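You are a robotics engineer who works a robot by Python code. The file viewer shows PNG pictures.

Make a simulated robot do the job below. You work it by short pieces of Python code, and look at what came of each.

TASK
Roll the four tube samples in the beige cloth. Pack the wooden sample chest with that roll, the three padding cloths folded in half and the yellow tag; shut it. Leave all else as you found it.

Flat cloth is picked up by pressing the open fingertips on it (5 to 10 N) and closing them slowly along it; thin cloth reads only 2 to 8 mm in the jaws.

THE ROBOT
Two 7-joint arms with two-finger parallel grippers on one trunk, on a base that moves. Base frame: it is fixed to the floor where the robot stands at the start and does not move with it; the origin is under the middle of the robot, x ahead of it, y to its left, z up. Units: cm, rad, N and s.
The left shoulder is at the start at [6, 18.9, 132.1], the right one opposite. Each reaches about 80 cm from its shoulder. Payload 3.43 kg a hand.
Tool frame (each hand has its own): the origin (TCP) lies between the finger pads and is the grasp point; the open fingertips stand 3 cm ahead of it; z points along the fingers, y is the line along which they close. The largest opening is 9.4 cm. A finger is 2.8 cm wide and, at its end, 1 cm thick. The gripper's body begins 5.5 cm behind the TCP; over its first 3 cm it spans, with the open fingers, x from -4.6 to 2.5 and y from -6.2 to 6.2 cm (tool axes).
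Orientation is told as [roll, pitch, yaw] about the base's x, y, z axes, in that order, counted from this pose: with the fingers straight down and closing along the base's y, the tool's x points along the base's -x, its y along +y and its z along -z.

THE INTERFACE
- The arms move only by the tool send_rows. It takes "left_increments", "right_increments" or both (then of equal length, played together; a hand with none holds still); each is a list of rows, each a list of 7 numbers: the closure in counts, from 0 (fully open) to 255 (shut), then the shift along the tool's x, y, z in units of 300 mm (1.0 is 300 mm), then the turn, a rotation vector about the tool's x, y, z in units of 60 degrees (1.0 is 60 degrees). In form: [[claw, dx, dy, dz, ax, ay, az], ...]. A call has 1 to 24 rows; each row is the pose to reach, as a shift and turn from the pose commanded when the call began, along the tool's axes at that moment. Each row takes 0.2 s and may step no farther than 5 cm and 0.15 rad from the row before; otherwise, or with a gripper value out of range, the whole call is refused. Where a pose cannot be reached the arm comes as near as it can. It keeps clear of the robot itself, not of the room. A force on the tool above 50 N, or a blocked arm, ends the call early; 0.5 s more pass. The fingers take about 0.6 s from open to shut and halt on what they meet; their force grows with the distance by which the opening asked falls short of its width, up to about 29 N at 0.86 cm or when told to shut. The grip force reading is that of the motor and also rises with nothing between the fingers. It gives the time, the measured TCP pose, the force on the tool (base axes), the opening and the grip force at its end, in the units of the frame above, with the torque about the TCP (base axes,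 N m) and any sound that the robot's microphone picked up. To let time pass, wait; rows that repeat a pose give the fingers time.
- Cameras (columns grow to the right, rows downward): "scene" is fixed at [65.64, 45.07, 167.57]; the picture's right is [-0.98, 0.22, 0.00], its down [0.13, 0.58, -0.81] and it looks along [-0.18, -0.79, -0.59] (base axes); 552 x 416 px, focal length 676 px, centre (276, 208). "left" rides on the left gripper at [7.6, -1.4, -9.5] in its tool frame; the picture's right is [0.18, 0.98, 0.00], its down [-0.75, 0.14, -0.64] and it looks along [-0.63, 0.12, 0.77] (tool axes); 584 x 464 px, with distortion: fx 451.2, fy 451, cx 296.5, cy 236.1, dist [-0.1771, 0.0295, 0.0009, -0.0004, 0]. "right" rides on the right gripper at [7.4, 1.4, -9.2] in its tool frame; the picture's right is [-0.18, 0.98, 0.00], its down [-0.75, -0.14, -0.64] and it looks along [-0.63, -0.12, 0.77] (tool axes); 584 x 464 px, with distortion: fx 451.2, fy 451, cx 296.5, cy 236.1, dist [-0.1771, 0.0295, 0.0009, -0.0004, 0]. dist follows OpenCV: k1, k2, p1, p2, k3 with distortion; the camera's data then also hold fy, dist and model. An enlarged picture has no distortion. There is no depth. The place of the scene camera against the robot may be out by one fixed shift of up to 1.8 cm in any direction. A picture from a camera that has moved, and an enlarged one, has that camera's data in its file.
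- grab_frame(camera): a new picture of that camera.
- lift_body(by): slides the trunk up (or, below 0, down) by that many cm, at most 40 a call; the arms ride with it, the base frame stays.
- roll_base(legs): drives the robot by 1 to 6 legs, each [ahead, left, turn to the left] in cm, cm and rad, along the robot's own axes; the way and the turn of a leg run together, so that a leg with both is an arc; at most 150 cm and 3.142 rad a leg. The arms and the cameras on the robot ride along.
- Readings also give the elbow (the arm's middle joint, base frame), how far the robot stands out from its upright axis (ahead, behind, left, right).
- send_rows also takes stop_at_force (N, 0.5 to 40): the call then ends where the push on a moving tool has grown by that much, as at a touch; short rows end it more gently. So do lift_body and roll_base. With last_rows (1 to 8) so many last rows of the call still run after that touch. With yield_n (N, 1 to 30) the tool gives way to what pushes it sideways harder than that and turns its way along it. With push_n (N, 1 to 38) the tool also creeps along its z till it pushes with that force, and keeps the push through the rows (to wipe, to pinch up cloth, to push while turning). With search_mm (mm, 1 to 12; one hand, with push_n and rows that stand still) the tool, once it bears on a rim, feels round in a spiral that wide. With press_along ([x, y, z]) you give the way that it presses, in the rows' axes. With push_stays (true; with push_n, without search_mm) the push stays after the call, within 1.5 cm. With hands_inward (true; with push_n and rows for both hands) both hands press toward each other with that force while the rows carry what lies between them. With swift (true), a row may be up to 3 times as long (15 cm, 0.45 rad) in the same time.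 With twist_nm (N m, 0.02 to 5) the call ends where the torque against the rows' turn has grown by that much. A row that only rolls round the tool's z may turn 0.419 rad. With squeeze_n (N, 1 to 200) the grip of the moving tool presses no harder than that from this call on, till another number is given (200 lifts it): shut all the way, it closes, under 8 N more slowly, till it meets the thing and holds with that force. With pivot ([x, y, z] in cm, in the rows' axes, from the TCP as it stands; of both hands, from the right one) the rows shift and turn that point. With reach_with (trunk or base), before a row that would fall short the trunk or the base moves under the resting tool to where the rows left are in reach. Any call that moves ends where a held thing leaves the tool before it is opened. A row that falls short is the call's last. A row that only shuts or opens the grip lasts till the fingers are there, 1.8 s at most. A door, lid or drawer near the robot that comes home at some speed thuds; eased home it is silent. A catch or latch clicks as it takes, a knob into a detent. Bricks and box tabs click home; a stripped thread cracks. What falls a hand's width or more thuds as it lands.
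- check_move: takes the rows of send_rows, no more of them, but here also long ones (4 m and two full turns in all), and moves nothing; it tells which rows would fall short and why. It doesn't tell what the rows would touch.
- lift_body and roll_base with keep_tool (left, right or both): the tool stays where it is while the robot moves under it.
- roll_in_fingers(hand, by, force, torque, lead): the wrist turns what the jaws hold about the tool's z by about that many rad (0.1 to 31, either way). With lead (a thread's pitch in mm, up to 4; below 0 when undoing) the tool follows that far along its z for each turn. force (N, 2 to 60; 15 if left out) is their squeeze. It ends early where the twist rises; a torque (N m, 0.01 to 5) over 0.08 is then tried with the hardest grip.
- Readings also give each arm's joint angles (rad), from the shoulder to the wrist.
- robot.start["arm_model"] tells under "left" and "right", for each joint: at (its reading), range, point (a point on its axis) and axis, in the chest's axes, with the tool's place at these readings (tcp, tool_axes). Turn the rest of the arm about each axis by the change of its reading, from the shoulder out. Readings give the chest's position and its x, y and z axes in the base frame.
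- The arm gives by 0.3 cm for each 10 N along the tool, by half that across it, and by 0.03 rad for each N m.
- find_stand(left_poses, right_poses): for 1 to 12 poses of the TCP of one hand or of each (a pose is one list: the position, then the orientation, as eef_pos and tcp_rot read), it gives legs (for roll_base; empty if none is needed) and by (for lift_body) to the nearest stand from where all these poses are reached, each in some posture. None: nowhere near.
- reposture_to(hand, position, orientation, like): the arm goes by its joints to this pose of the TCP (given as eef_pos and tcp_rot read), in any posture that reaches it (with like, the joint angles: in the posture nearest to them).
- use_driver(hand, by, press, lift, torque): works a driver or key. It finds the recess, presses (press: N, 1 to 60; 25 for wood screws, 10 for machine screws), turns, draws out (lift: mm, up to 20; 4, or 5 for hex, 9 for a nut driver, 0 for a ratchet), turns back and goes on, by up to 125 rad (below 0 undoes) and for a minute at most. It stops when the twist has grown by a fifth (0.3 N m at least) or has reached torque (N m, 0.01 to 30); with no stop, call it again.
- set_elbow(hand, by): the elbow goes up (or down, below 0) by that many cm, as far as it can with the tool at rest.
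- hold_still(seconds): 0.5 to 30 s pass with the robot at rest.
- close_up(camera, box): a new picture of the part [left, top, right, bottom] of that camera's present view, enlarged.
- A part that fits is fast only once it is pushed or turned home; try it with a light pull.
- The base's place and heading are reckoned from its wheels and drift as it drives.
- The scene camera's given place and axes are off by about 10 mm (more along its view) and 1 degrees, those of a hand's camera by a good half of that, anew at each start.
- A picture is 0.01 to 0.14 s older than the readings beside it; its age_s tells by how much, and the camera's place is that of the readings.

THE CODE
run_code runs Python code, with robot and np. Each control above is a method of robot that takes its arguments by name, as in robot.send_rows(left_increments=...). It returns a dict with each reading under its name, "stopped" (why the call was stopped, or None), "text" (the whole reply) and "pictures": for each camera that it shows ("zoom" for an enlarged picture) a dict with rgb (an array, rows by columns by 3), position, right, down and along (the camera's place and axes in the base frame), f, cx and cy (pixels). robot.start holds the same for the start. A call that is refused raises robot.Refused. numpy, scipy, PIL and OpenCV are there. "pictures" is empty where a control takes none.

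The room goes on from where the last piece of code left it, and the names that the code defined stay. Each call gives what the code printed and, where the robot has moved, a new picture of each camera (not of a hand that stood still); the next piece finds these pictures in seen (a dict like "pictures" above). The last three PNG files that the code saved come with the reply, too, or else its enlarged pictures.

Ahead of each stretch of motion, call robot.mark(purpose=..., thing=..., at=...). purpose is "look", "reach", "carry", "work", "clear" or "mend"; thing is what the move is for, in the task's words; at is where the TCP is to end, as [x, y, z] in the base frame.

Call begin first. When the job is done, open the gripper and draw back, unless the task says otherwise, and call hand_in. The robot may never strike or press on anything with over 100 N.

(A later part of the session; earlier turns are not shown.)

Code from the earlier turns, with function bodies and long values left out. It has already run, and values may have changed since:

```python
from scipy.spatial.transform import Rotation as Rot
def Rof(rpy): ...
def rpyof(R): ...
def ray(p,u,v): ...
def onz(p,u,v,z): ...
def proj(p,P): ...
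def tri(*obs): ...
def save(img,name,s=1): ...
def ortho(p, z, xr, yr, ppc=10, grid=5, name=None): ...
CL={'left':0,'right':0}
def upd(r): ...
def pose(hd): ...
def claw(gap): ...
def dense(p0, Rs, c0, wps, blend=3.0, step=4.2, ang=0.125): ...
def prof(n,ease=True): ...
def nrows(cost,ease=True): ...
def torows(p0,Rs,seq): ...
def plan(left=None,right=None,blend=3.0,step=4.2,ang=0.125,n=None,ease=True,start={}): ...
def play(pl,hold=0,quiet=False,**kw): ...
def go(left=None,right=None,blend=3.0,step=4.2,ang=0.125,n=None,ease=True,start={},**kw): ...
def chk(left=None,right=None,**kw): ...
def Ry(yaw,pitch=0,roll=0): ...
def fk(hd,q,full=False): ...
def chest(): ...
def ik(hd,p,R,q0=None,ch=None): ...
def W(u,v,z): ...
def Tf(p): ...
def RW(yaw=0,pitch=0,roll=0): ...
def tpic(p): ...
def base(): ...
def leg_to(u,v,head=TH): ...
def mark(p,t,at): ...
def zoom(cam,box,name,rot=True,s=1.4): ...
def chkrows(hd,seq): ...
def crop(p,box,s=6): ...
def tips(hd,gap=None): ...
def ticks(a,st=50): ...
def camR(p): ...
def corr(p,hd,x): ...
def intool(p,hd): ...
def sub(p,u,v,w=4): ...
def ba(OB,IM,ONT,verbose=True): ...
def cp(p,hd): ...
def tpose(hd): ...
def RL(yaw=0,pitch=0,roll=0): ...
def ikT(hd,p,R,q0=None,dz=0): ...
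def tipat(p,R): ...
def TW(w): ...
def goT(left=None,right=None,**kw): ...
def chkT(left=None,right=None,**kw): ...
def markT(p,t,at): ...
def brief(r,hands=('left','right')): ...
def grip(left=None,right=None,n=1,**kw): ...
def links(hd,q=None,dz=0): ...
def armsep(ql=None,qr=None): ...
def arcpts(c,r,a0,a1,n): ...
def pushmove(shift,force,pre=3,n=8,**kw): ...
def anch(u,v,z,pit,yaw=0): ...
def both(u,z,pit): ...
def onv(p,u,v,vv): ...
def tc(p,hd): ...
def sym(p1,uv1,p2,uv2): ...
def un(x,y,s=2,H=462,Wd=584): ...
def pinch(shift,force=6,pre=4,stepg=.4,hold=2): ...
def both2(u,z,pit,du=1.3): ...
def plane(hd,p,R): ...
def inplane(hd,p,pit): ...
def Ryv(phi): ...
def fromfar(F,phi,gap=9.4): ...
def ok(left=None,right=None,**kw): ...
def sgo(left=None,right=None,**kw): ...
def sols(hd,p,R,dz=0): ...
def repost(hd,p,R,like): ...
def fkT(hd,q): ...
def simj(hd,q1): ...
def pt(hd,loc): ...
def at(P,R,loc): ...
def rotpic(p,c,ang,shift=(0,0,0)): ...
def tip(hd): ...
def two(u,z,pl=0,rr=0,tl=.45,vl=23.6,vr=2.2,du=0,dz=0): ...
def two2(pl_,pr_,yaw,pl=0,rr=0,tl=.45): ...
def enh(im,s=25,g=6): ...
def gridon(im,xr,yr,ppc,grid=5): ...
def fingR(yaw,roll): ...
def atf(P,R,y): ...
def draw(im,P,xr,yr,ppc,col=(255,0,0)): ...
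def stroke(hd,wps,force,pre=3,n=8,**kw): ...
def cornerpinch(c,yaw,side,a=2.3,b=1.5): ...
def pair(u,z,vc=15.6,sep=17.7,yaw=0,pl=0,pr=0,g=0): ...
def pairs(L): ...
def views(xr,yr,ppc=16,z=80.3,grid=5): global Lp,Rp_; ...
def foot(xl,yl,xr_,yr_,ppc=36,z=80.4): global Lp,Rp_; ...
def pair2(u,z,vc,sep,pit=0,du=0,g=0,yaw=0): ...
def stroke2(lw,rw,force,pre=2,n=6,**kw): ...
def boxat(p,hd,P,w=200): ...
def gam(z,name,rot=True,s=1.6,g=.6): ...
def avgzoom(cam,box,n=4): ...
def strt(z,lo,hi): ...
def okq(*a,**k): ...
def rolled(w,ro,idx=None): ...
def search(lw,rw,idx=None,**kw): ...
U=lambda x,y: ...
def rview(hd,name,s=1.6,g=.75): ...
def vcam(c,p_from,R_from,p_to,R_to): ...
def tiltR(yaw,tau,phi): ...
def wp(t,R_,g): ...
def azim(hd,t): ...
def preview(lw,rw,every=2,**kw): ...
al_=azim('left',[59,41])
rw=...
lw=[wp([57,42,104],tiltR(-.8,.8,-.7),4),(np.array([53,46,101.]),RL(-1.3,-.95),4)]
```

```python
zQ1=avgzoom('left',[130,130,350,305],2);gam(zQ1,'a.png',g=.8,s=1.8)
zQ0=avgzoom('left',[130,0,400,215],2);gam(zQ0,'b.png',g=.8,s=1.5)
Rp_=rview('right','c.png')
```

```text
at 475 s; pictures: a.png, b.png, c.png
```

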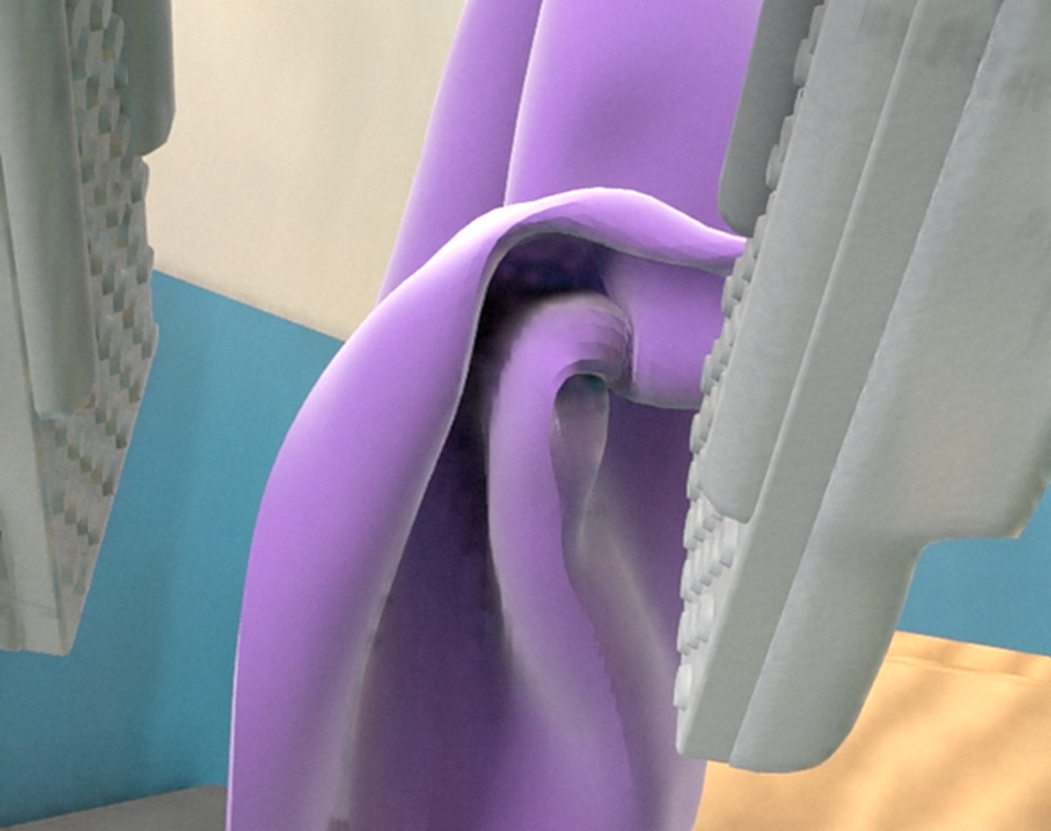

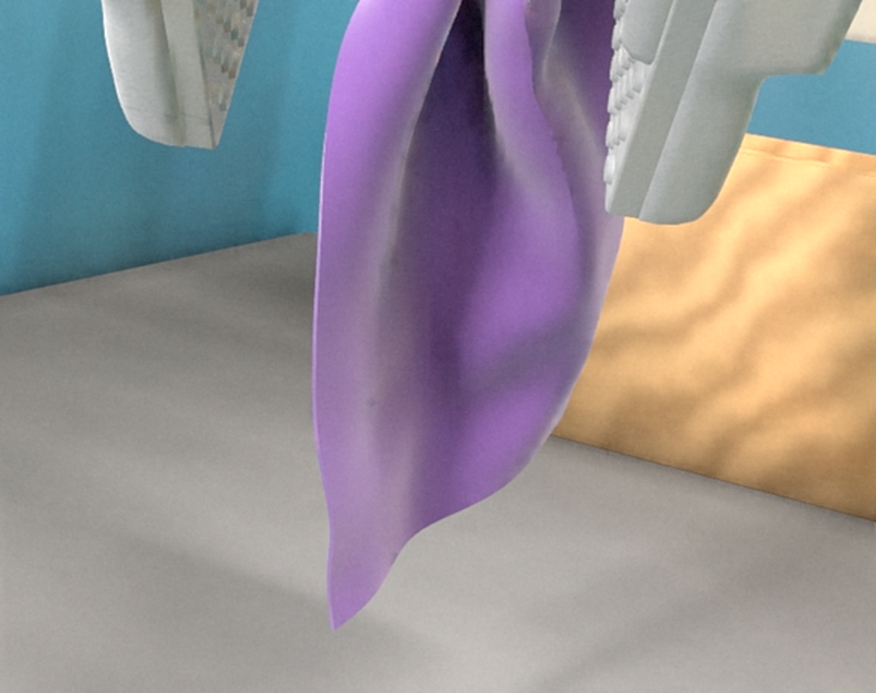

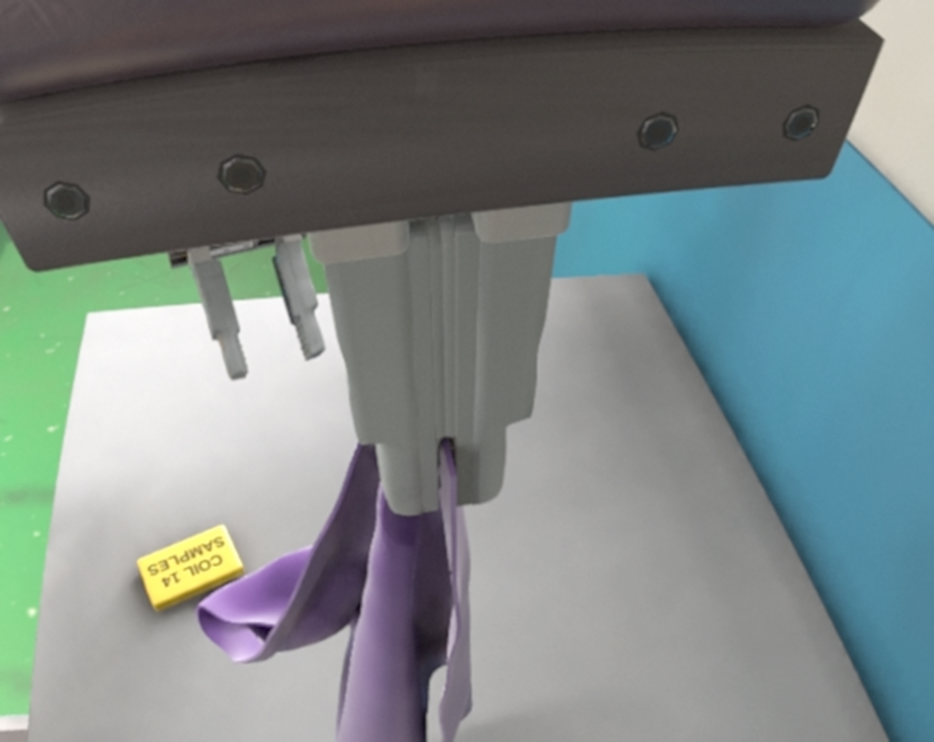

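```python
zR=avgzoom('right',[310,0,490,143],3);gam(zR,'a.png',g=.7,s=1.8)
```

```text
at 475 s; pictures: a.png
```

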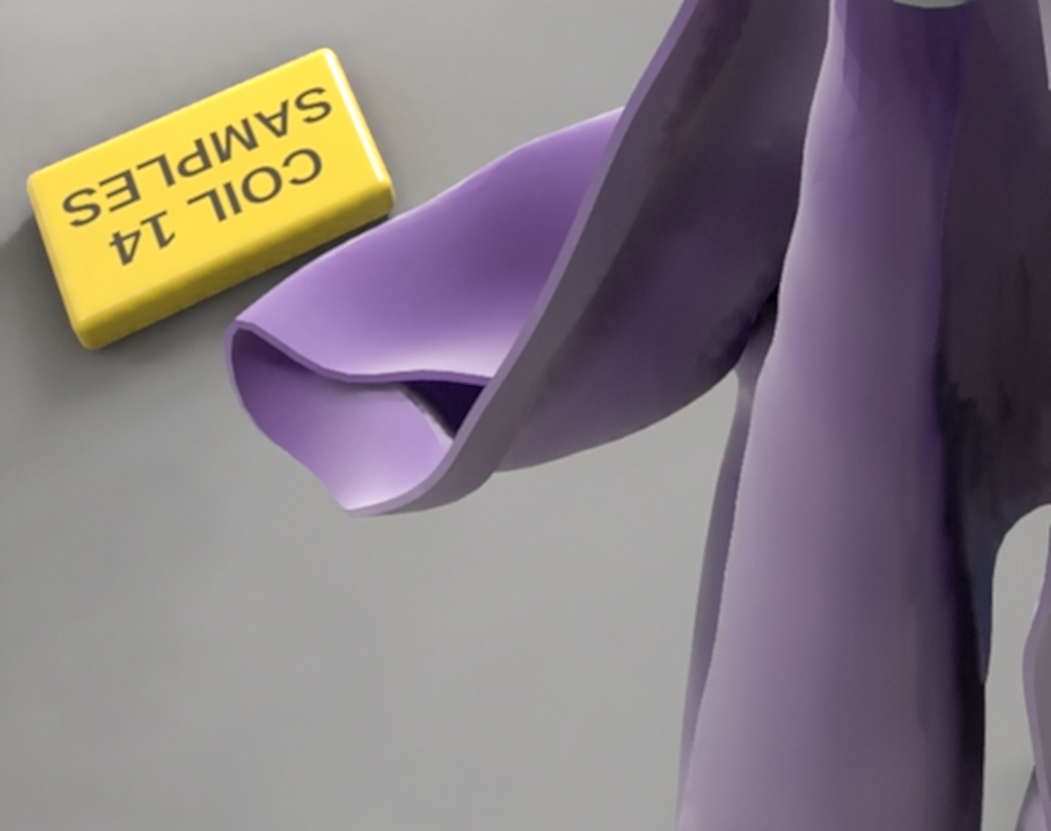

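```python
Rv2=RL(-1.45,-1.1)
r=sgo([wp([51,38,103],Rv2,5.5)],None,step=3);print(armsep())
zQ2=avgzoom('left',[100,30,480,332],2);gam(zQ2,'a.png',g=.8,s=1.8)
```

```text
t 475.9 stopped: None
  left T [ 50.65  40.61 104.37] [ 0.002 -1.098 -1.453] F [-0.8  0.1  0.2] gap 5.58 g 0.0 q [ 0.44  0.89  0.56  1.8  -1.84 -1.06 -0.13]
(np.float64(28.9), array([ 50.,  41., 104.]), array([ 58.,  20., 124.]))
at 476 s; pictures: scene, left, a.png
```

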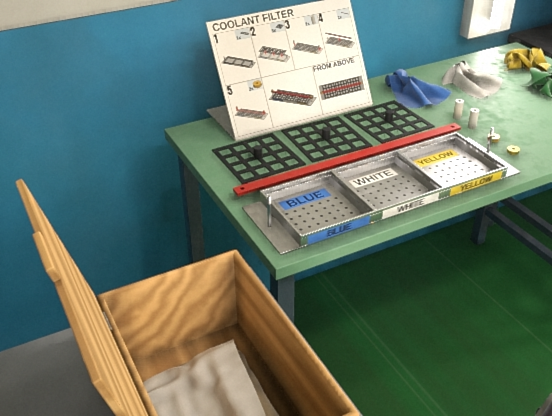

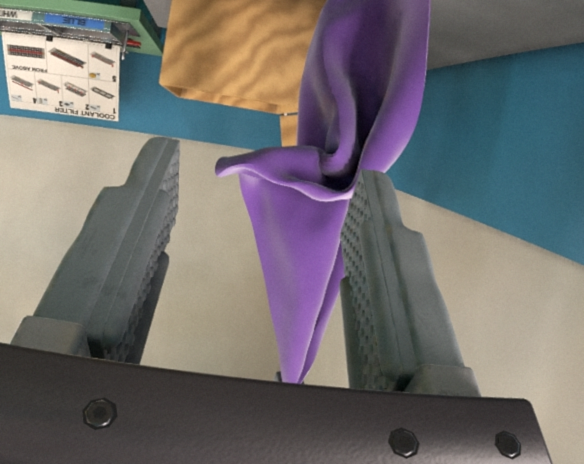

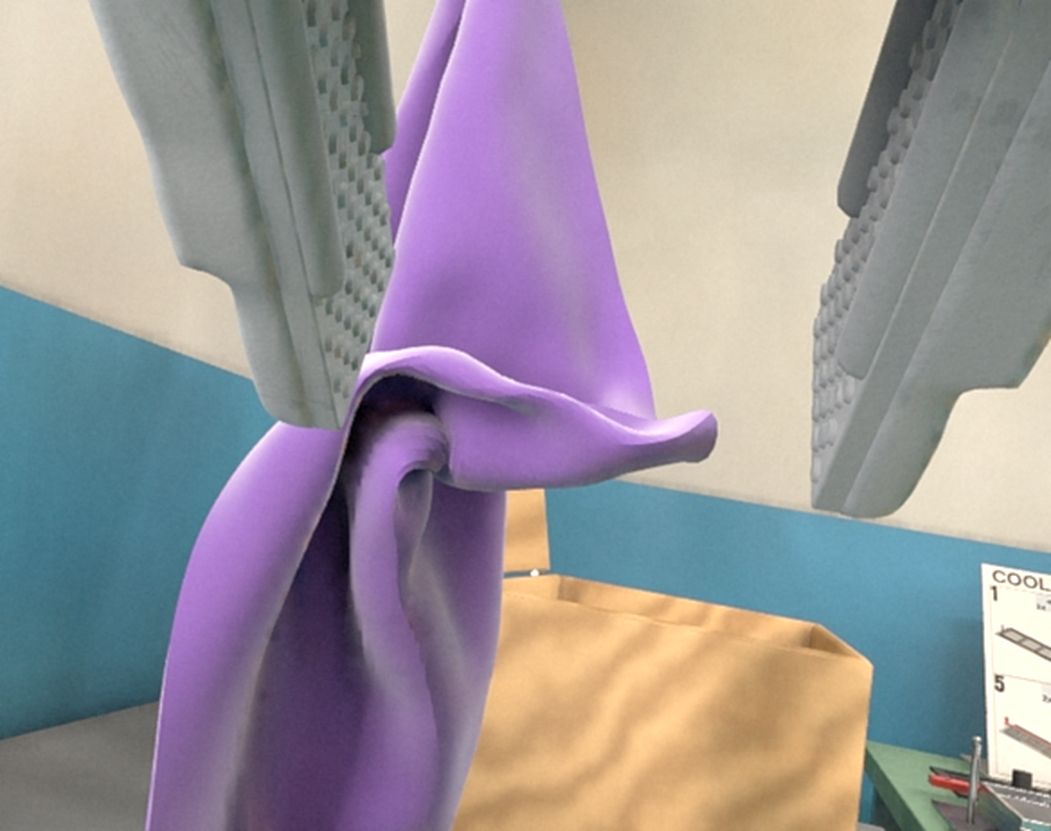

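```python
def shake(hd,offs):
    p,R_=tpose(hd);rows=[[CL[hd],*map(float,R_.T@np.array(o,float)/30),0,0,0] for o in offs]
    print(robot.check_move(**{hd+'_increments':rows})['text'])
    r=upd(robot.send_rows(**{hd+'_increments':rows},swift=True));brief(r,[hd]);return r
markT('work','shake out the purple padding cloth',tpose('right')[0])
r=shake('right',[(0,0,4),(0,0,8),(0,0,8),(0,0,-5),(0,0,8),(0,0,8),(0,0,-4),(0,0,2),(0,0,2),(0,0,2)])
r=upd(robot.hold_still(seconds=1.2))
Lp=rview('left','a.png')
```

```text
every row is in reach
t 478.5 stopped: None
  right T [ 57.62  19.97 125.42] [-0.096 -0.035  1.568] F [-0.7 -0.2  0.2] gap 0.2 g 28.9 q [-0.31  0.28  0.04  2.    0.    0.72 -1.26]
at 480 s; pictures: scene, right, a.png
```

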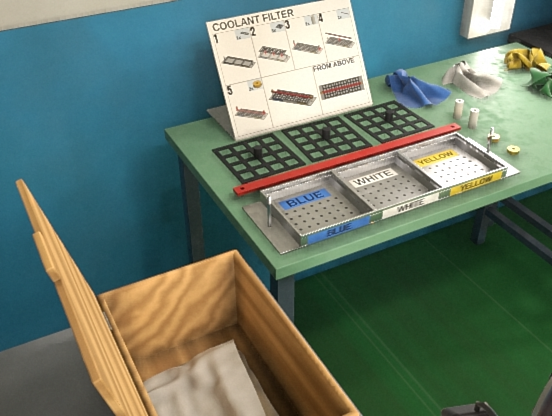

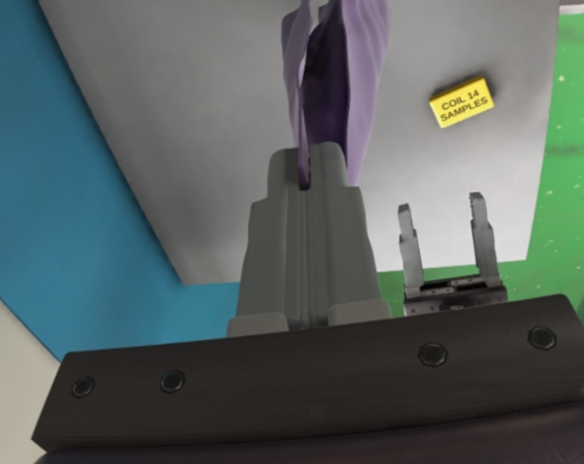

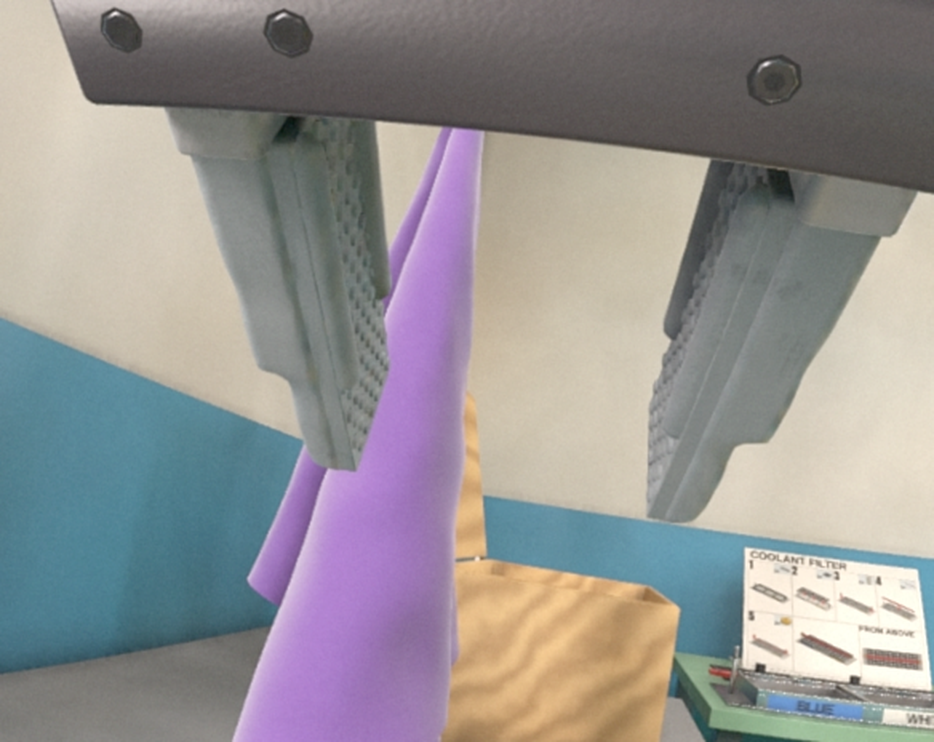

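```python
tB=tip('right');ar_=azim('right',tB)
rw=[wp(tB,tiltR(y_,.1,ar_),0) for y_ in (.8,0,-.6)]
lw=[wp([53,39,97],RL(-1.35,-1.0),5.5)]
markT('work','spread the purple padding cloth',rw[-1][0])
r=sgo(lw,rw,ang=.12);print(armsep())
r=upd(robot.hold_still(seconds=1.2))
zQ1=avgzoom('left',[70,0,510,349],2);gam(zQ1,'a.png',g=.8,s=1.8);tB1=tip('right');RB1=tpose('right')[1]
```

```text
t 485.3 stopped: None
  left T [52.47 41.42 98.61] [ 0.005 -1.002 -1.355] F [-0.8 -0.2  0.4] gap 5.58 g 0.1 q [ 0.43  1.02  0.58  1.68 -1.69 -0.98 -0.17]
  right T [ 57.62  19.91 125.5 ] [ 0.077 -0.058 -0.602] F [-0.3  0.1  0.3] gap 0.2 g 28.8 q [-0.31  0.27  0.08  1.97  0.    0.73  0.91]
(np.float64(34.8), array([52., 41., 99.]), array([ 57.,  20., 126.]))
at 487 s; pictures: scene, right, left, a.png
```

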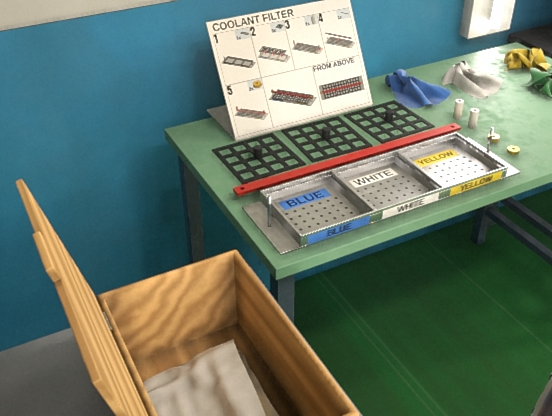

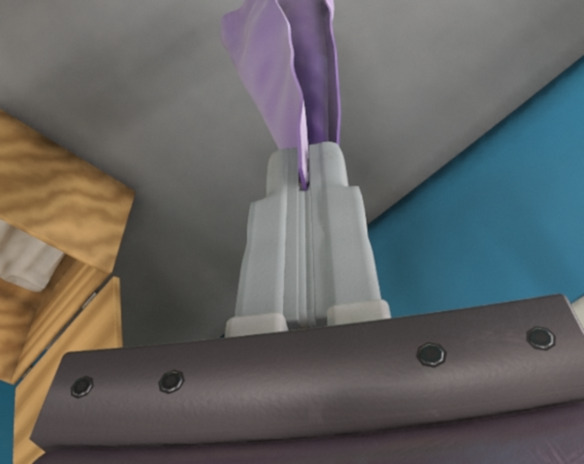

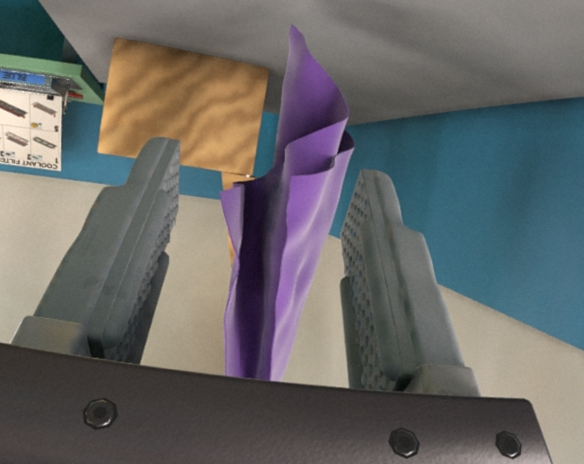

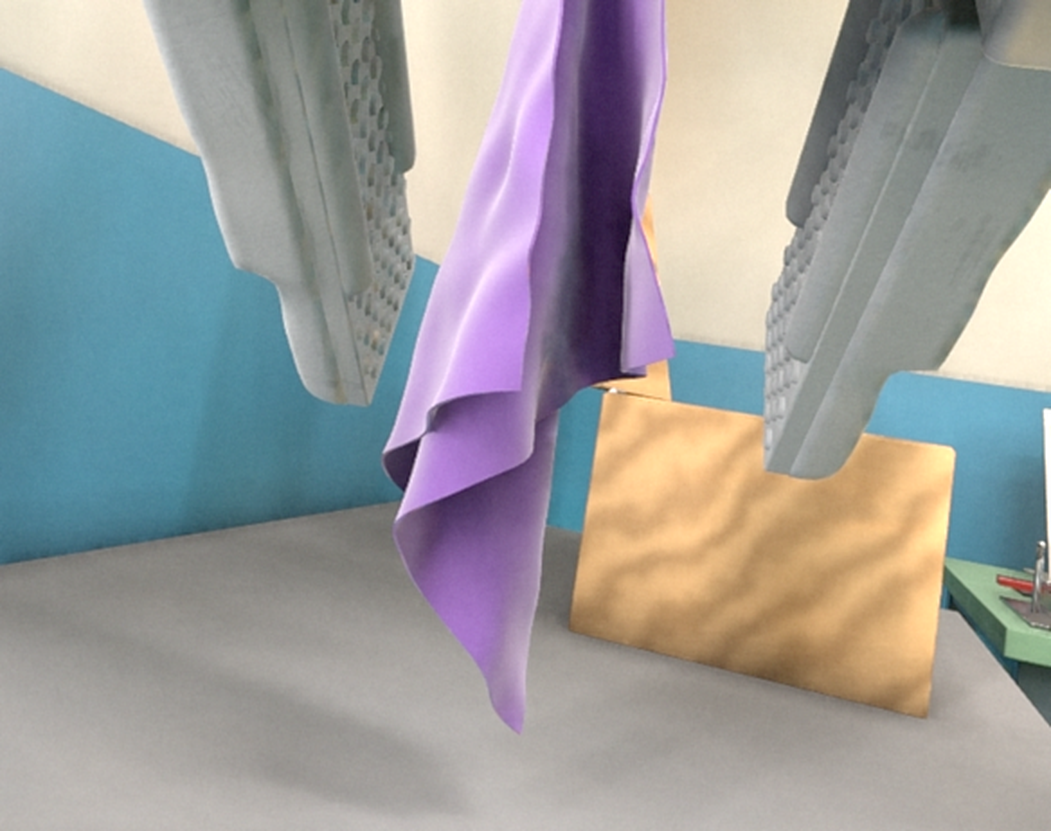

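```python
cQ1=cp(zQ1,'left')
rw=[wp(tB,tiltR(-1.2,.1,ar_),0)]
r=sgo(None,rw,ang=.1)
r=upd(robot.hold_still(seconds=1.0))
zQ2=avgzoom('left',[70,0,510,349],2);gam(zQ2,'a.png',g=.8,s=1.8);cQ2=cp(zQ2,'left')
```

```text
t 488.6 stopped: None
  right T [ 57.64  20.01 125.42] [ 0.101 -0.007 -1.198] F [-0.3 -0.1  0.3] gap 0.2 g 28.7 q [-0.32  0.26  0.09  1.97 -0.    0.72  1.52]
at 490 s; pictures: scene, right, a.png
```

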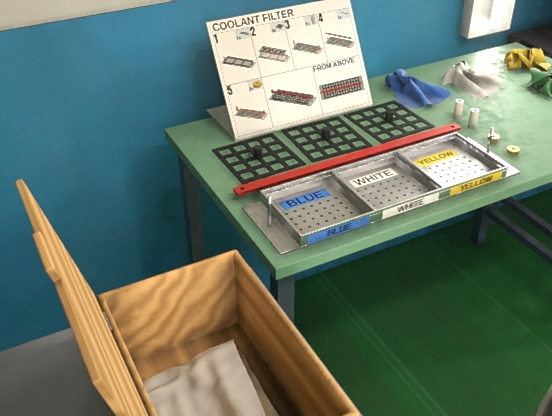

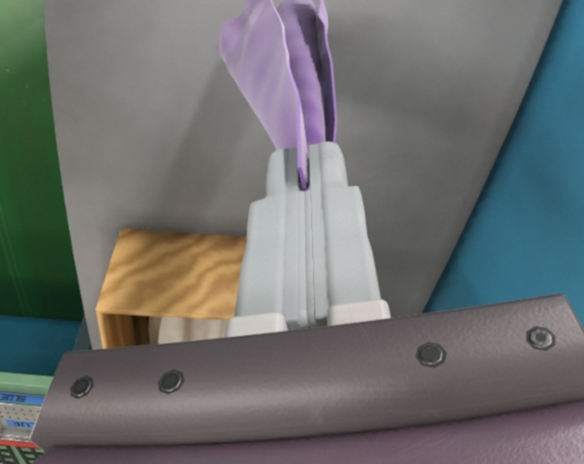

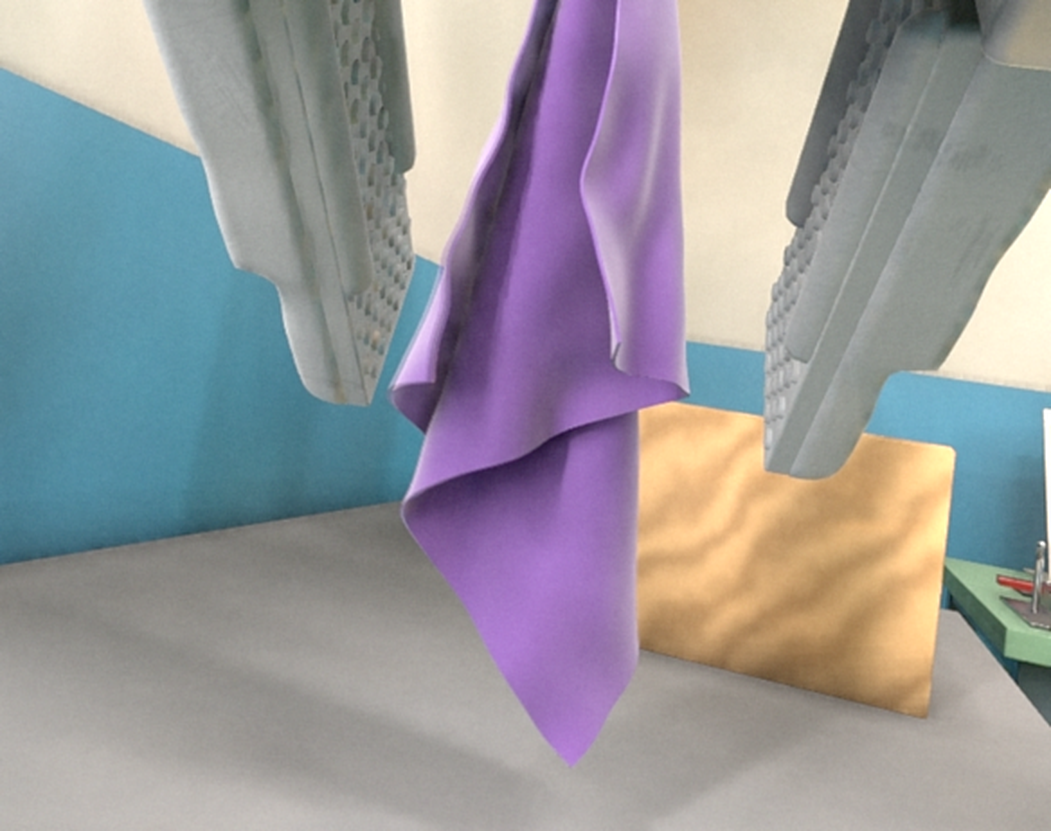

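```python
Zr=Rot.from_euler('z',-.6).as_matrix();v1=vcam(cQ1,tB1,np.eye(3),tip('right'),Zr)
for nm,a_,b_ in (('C1a',(522,390),(437,382)),('C1b',(522,390),(393,386)),('C4',(675,355),(618,345)),('C4b',(675,355),(613,358)),('low',(520,735),(571,767)),('fold',(432,410),(393,390))):
    X_,e_=tri((v1,*U(*a_)),(cQ2,*U(*b_)));print(nm,X_.round(1),e_)
print(tip('right'),cQ2['position'])
zQ3=avgzoom('left',[200,120,380,263],3);gam(zQ3,'a.png',g=.8,s=1.8)
```

```text
C1a [61.3 24.6 96. ] [0.06, 0.06]
C1b [61.9 26.5 95.9] [0.21, 0.21]
C4 [56.  23.3 98. ] [0.03, 0.03]
C4b [56.  23.5 97.7] [0.18, 0.18]
low [56.9 16.7 83.2] [0.23, 0.23]
fold [63.6 22.9 95.2] [0.19, 0.19]
[ 57.931  20.093 122.435] [49.478 53.32  96.462]
at 490 s; pictures: a.png
```

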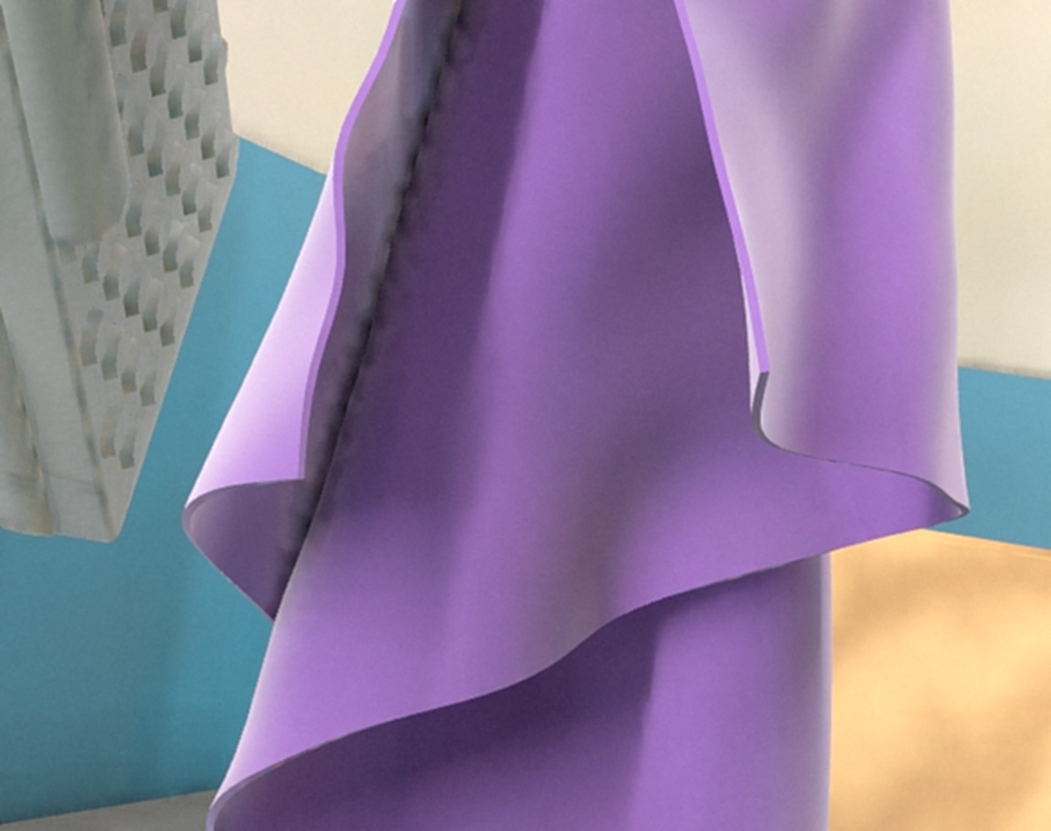

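```python
tB2=tip('right');Rg_=RL(-1.35,-1.5);d_=Rg_[:,2]
rw=[wp(tB,tiltR(-1.9,.1,ar_),0)]
lw=[wp([58,32,97.5],RL(-1.35,-1.3),3.5),wp(np.array([63.4,21.4,97.4])-4.2*d_,Rg_,2.8)]
markT('reach','second corner of the purple padding cloth',tipat([63.9,19.2,97.3],Rg_))
r=sgo(lw,rw,ang=.1,step=3);print(armsep())
r=upd(robot.hold_still(seconds=0.8))
zQ3=avgzoom('left',[130,30,430,268],2);gam(zQ3,'a.png',g=.7,s=1.8);cQ3=cp(zQ3,'left')
```

```text
t 493.0 stopped: None
  left T [61.81 28.48 97.82] [ 0.004 -1.499 -1.348] F [-1.3 -0.3  0.3] gap 2.75 g 0.0 q [ 0.06  1.46  0.42  1.19 -1.41 -1.49  0.06]
  right T [ 57.67  19.87 125.5 ] [ 0.079  0.061 -1.898] F [-0.2 -0.1  0.2] gap 0.2 g 29.4 q [-0.31  0.25  0.1   1.96  0.    0.73  2.21]
(np.float64(28.7), array([ 53.,  48., 124.]), array([ 58.,  20., 126.]))
at 494 s; pictures: scene, right, left, a.png
```

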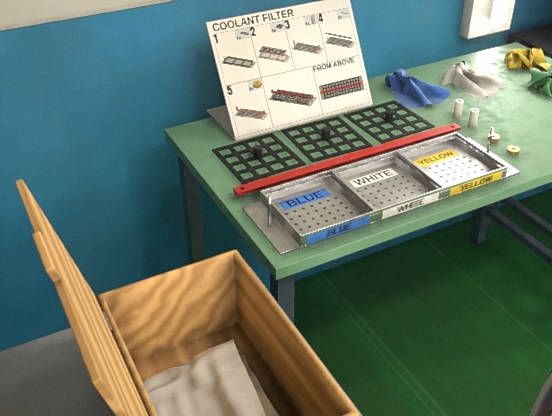

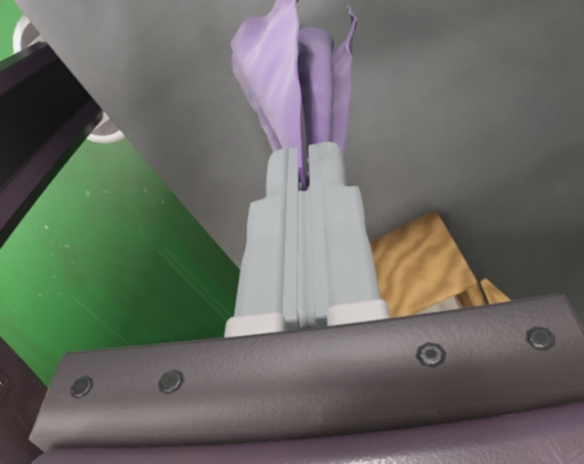

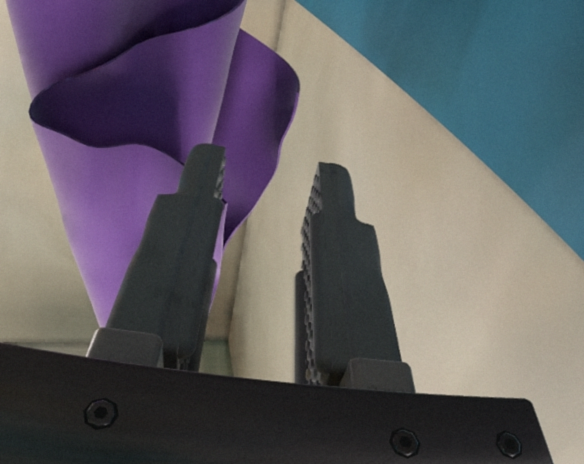

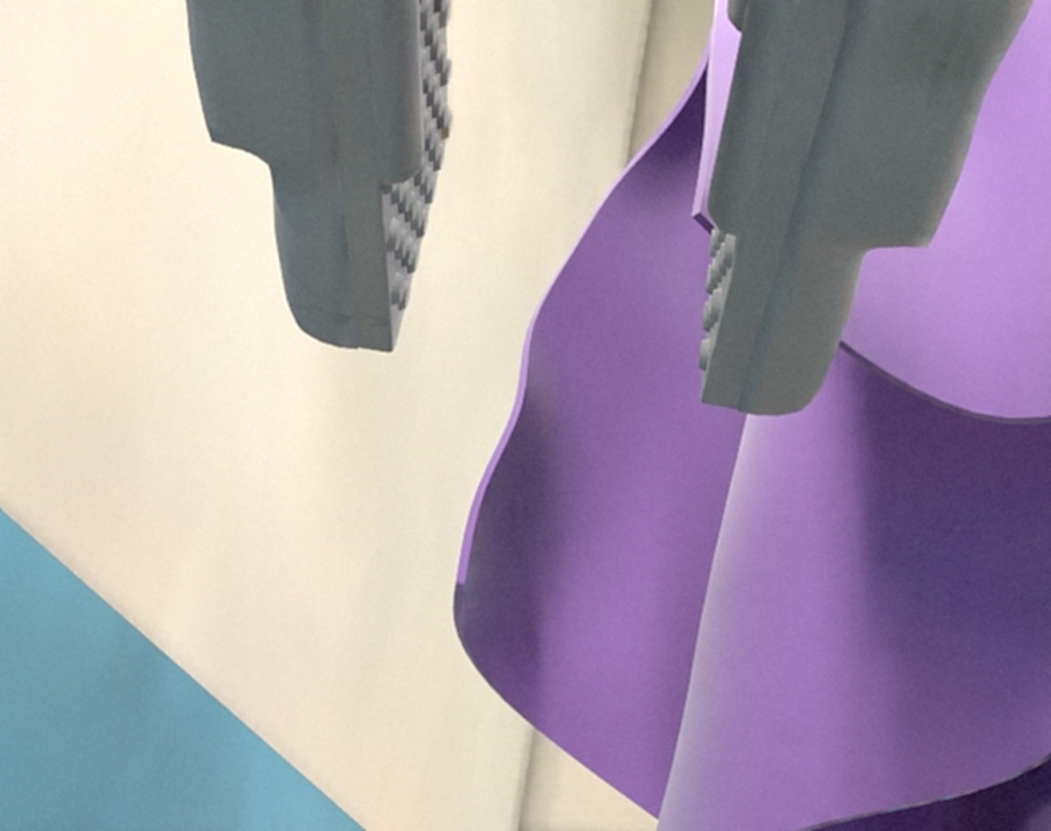

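```python
v2=vcam(cQ2,tB2,np.eye(3),tip('right'),Rot.from_euler('z',-.7).as_matrix())
print(tri((v2,*U(437,382)),(cQ3,*U(462,583))))
zR=avgzoom('right',[280,0,400,95],2);gam(zR,'a.png',g=.9,s=1.8);cR=cp(zR,'right')
for zz in (95.5,96,96.5): print(onz(cQ3,*U(462,583),zz).round(2))
print(tri((v2,*U(618,345)),(cQ3,*U(695,215))),tip('left'))
```

```text
(array([63.986, 22.25 , 95.689]), [0.43, 0.43])
[64.36 21.64 95.5 ]
[64.83 20.13 96.  ]
[65.3  18.62 96.5 ]
(array([60.886, 27.326, 97.464]), [0.54, 0.54]) [62.489 25.561 97.615]
at 494 s; pictures: a.png
```

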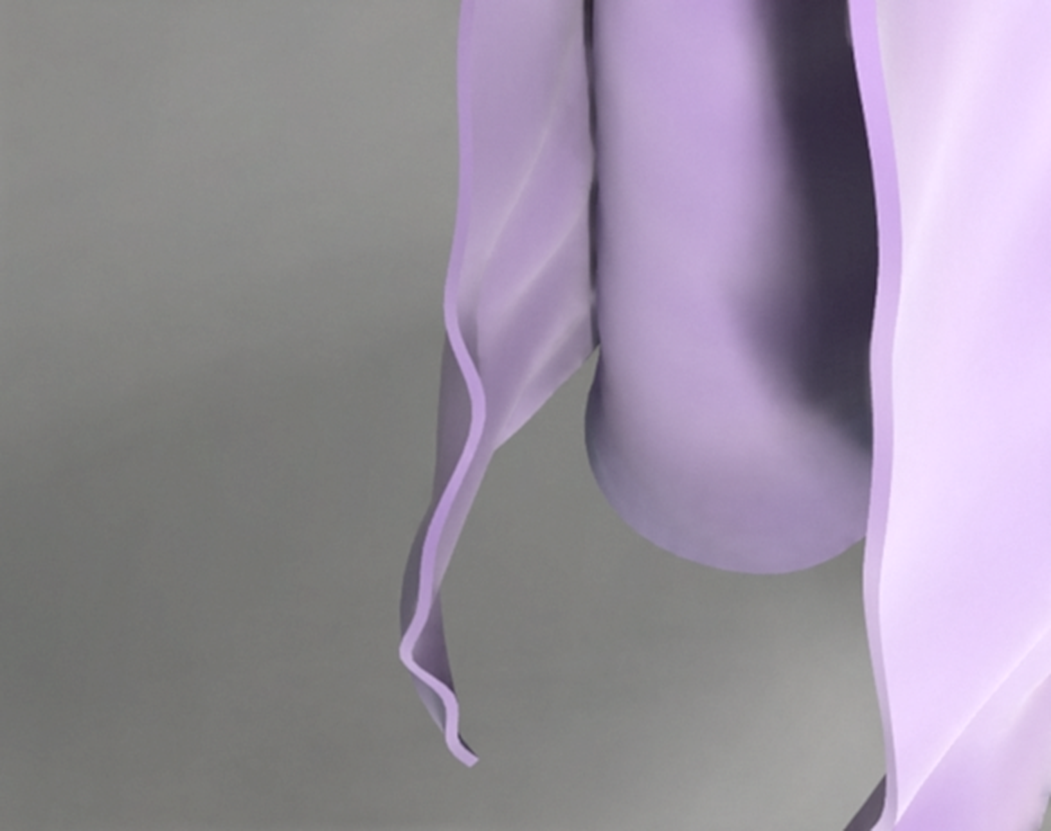

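```python
zQ3=avgzoom('left',[130,30,430,268],1);cQ3=cp(zQ3,'left');gam(zQ3,'a.png',g=.7,s=1.8)
zR=avgzoom('right',[280,0,400,95],1);gam(zR,'b.png',g=.9,s=1.8);cR=cp(zR,'right')
print(tri((cR,*U(472,763)),(cQ3,*U(462,583))),cR['position'],cQ3['position'])
print(tri((cR,*U(405,655)),(cQ3,*U(530,330))))
```

```text
(array([64.32 , 19.244, 96.21 ]), [0.75, 0.75]) [ 60.434  27.229 136.416] [59.31  37.928 90.107]
(array([ 64.153,  18.883, 100.162]), [0.73, 0.73])
at 494 s; pictures: a.png, b.png
```

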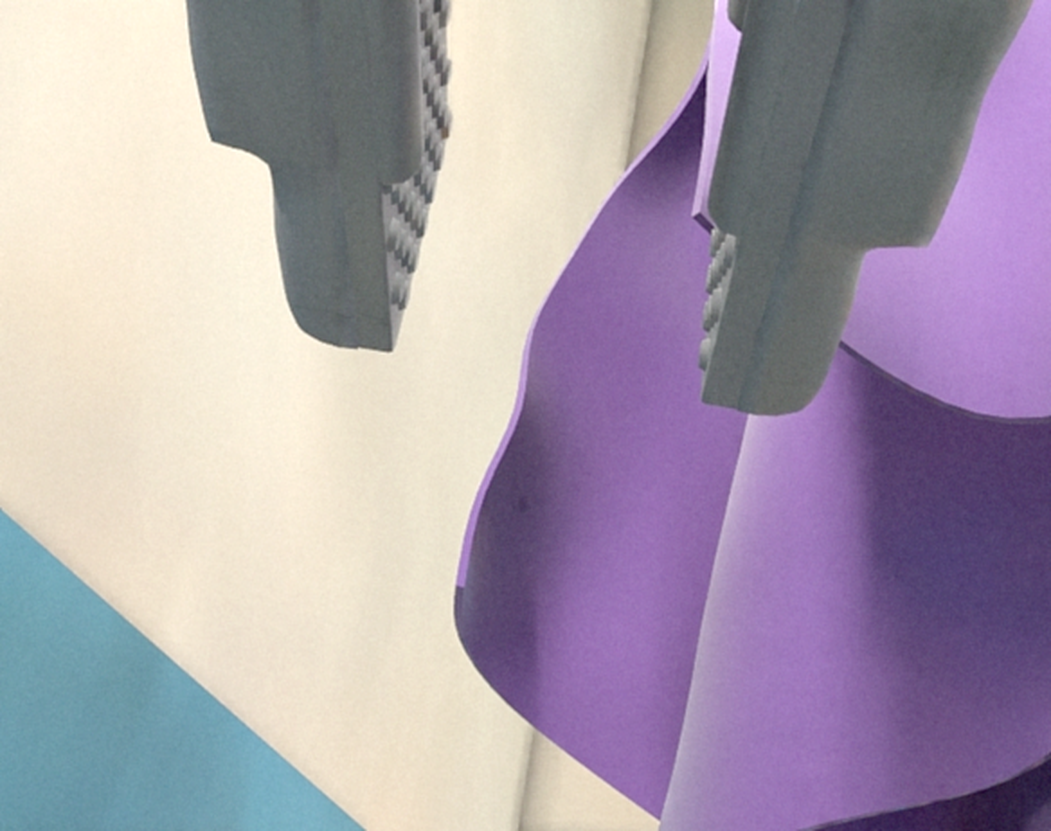

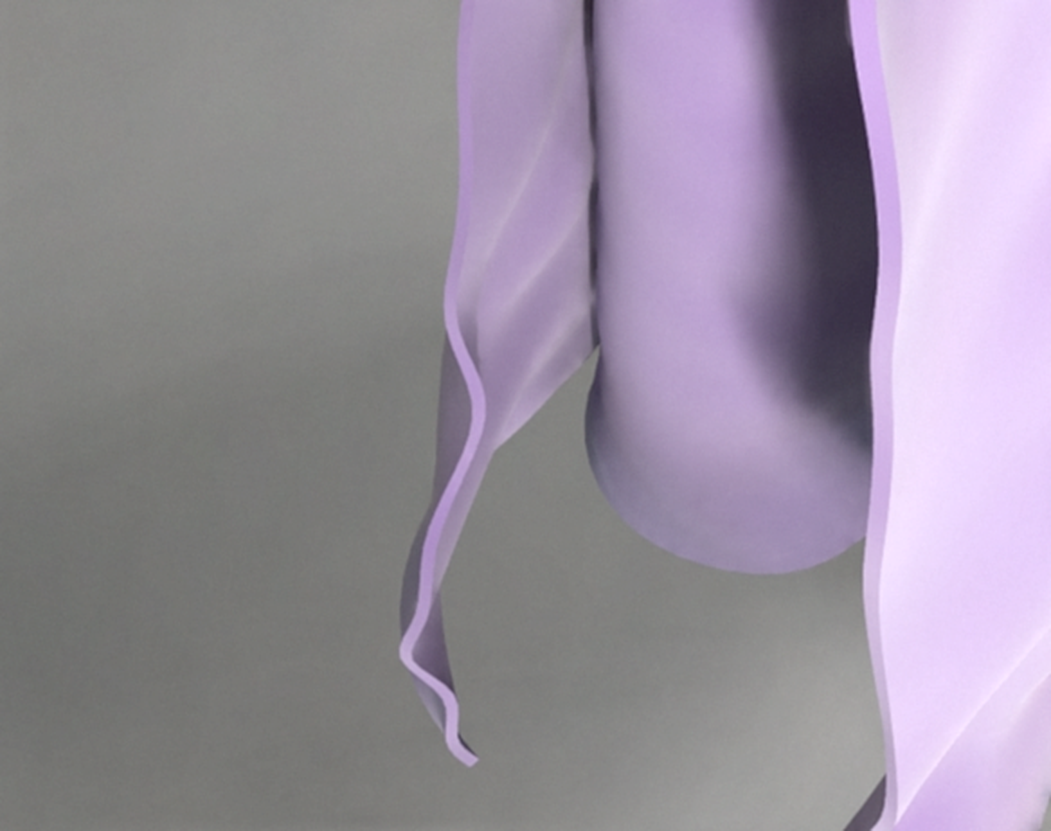

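```python
r=sgo([wp([64.35,22.3,97.4],Rg_,2.8)],None,step=2)
zQ4=avgzoom('left',[130,30,430,268],1);cQ4=cp(zQ4,'left');gam(zQ4,'a.png',g=.7,s=1.8)
```

```text
t 495.1 stopped: None
  left T [63.75 25.21 97.65] [-0.016 -1.501 -1.338] F [-1.4 -0.1  0. ] gap 2.75 g 0.0 q [-0.03  1.51  0.38  1.12 -1.34 -1.47  0.13]
at 495 s; pictures: scene, left, a.png
```

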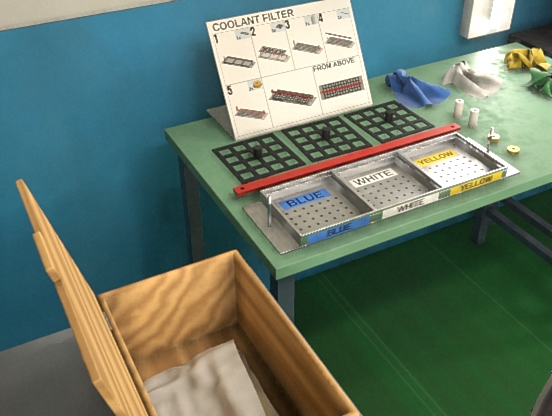

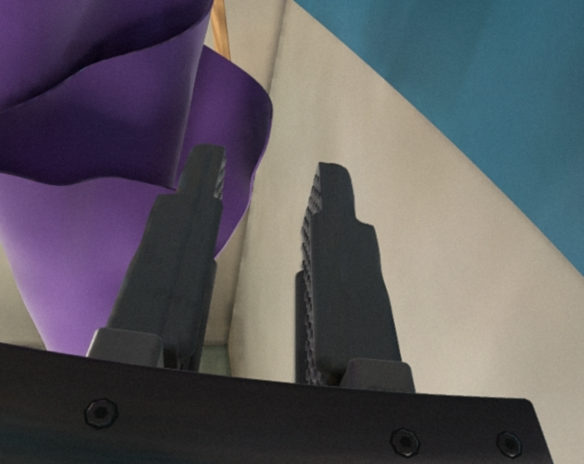

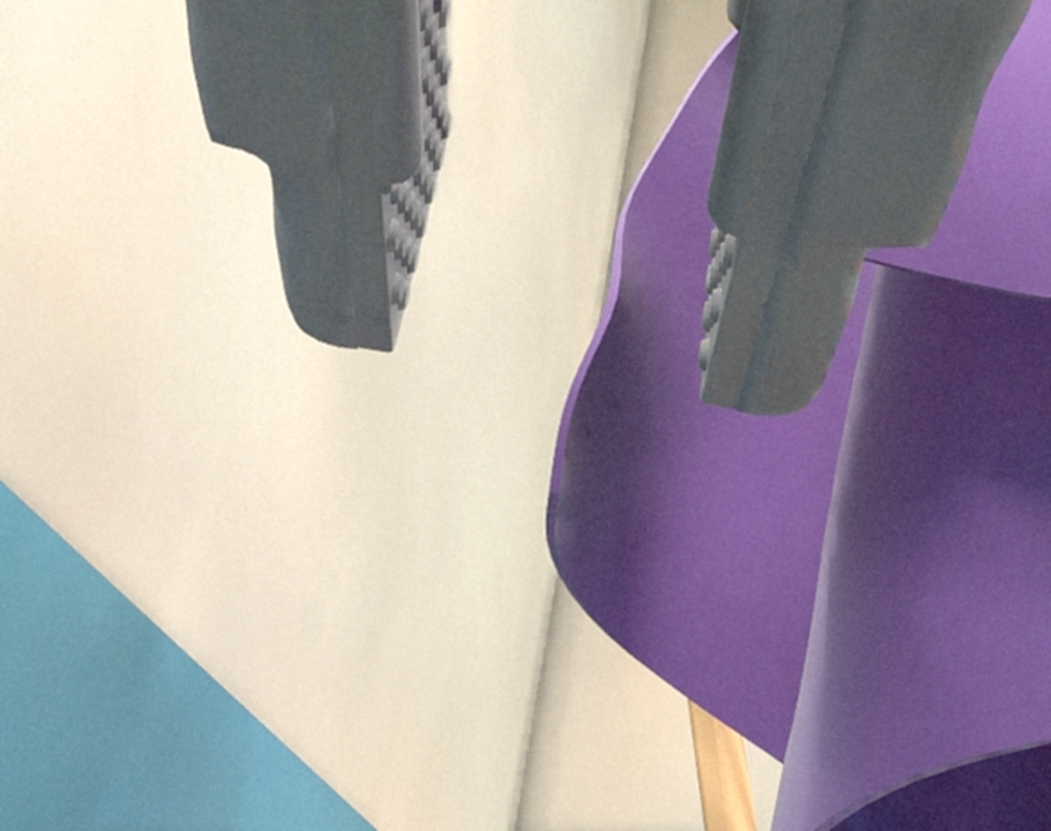

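```python
Xc,e_=tri((cQ3,*U(462,585)),(cQ4,*U(553,491)));print(Xc.round(2),e_)
print(tri((cQ3,*U(530,335)),(cQ4,*U(625,215))),tri((cQ3,*U(520,410)),(cQ4,*U(613,300))))
for xy in ((560,580),(620,645),(700,705)): print(onz(cQ4,*U(*xy),Xc[2]-.4).round(1))
```

```text
[65.35 18.36 96.54] [0.03, 0.03]
(array([ 64.976,  18.489, 100.378]), [0.04, 0.04]) (array([65.077, 17.973, 99.383]), [0.04, 0.04])
[65.5 16.4 96.1]
[65.1 14.  96.1]
[64.3 11.6 96.1]
at 495 s; pictures: none, as the robot has not moved
```

```python
Rg_=RL(-1.47,-1.5)
r=sgo([wp([65.15,19.3,97.85],Rg_,2.7),wp([65.35,15.95,97.85],Rg_,2.7)],None,step=2,blend=1)
r=grip(left=0)
zQ4=avgzoom('left',[130,30,430,268],1);gam(zQ4,'a.png',g=.7,s=1.4)
```

```text
t 497.1 stopped: None
  left T [65.02 18.9  98.06] [ 0.025 -1.496 -1.493] F [-1.3  0.2  0.3] gap 2.75 g 0.1 q [-0.17  1.58  0.29  0.99 -1.33 -1.42  0.28]
t 497.8 stopped: None
  left T [65.06 18.98 98.05] [ 0.009 -1.494 -1.478] F [-1.1  0.2  0.2] gap 0.0 g 22.7 q [-0.17  1.58  0.28  0.99 -1.33 -1.42  0.28]
at 498 s; pictures: scene, left, a.png
```

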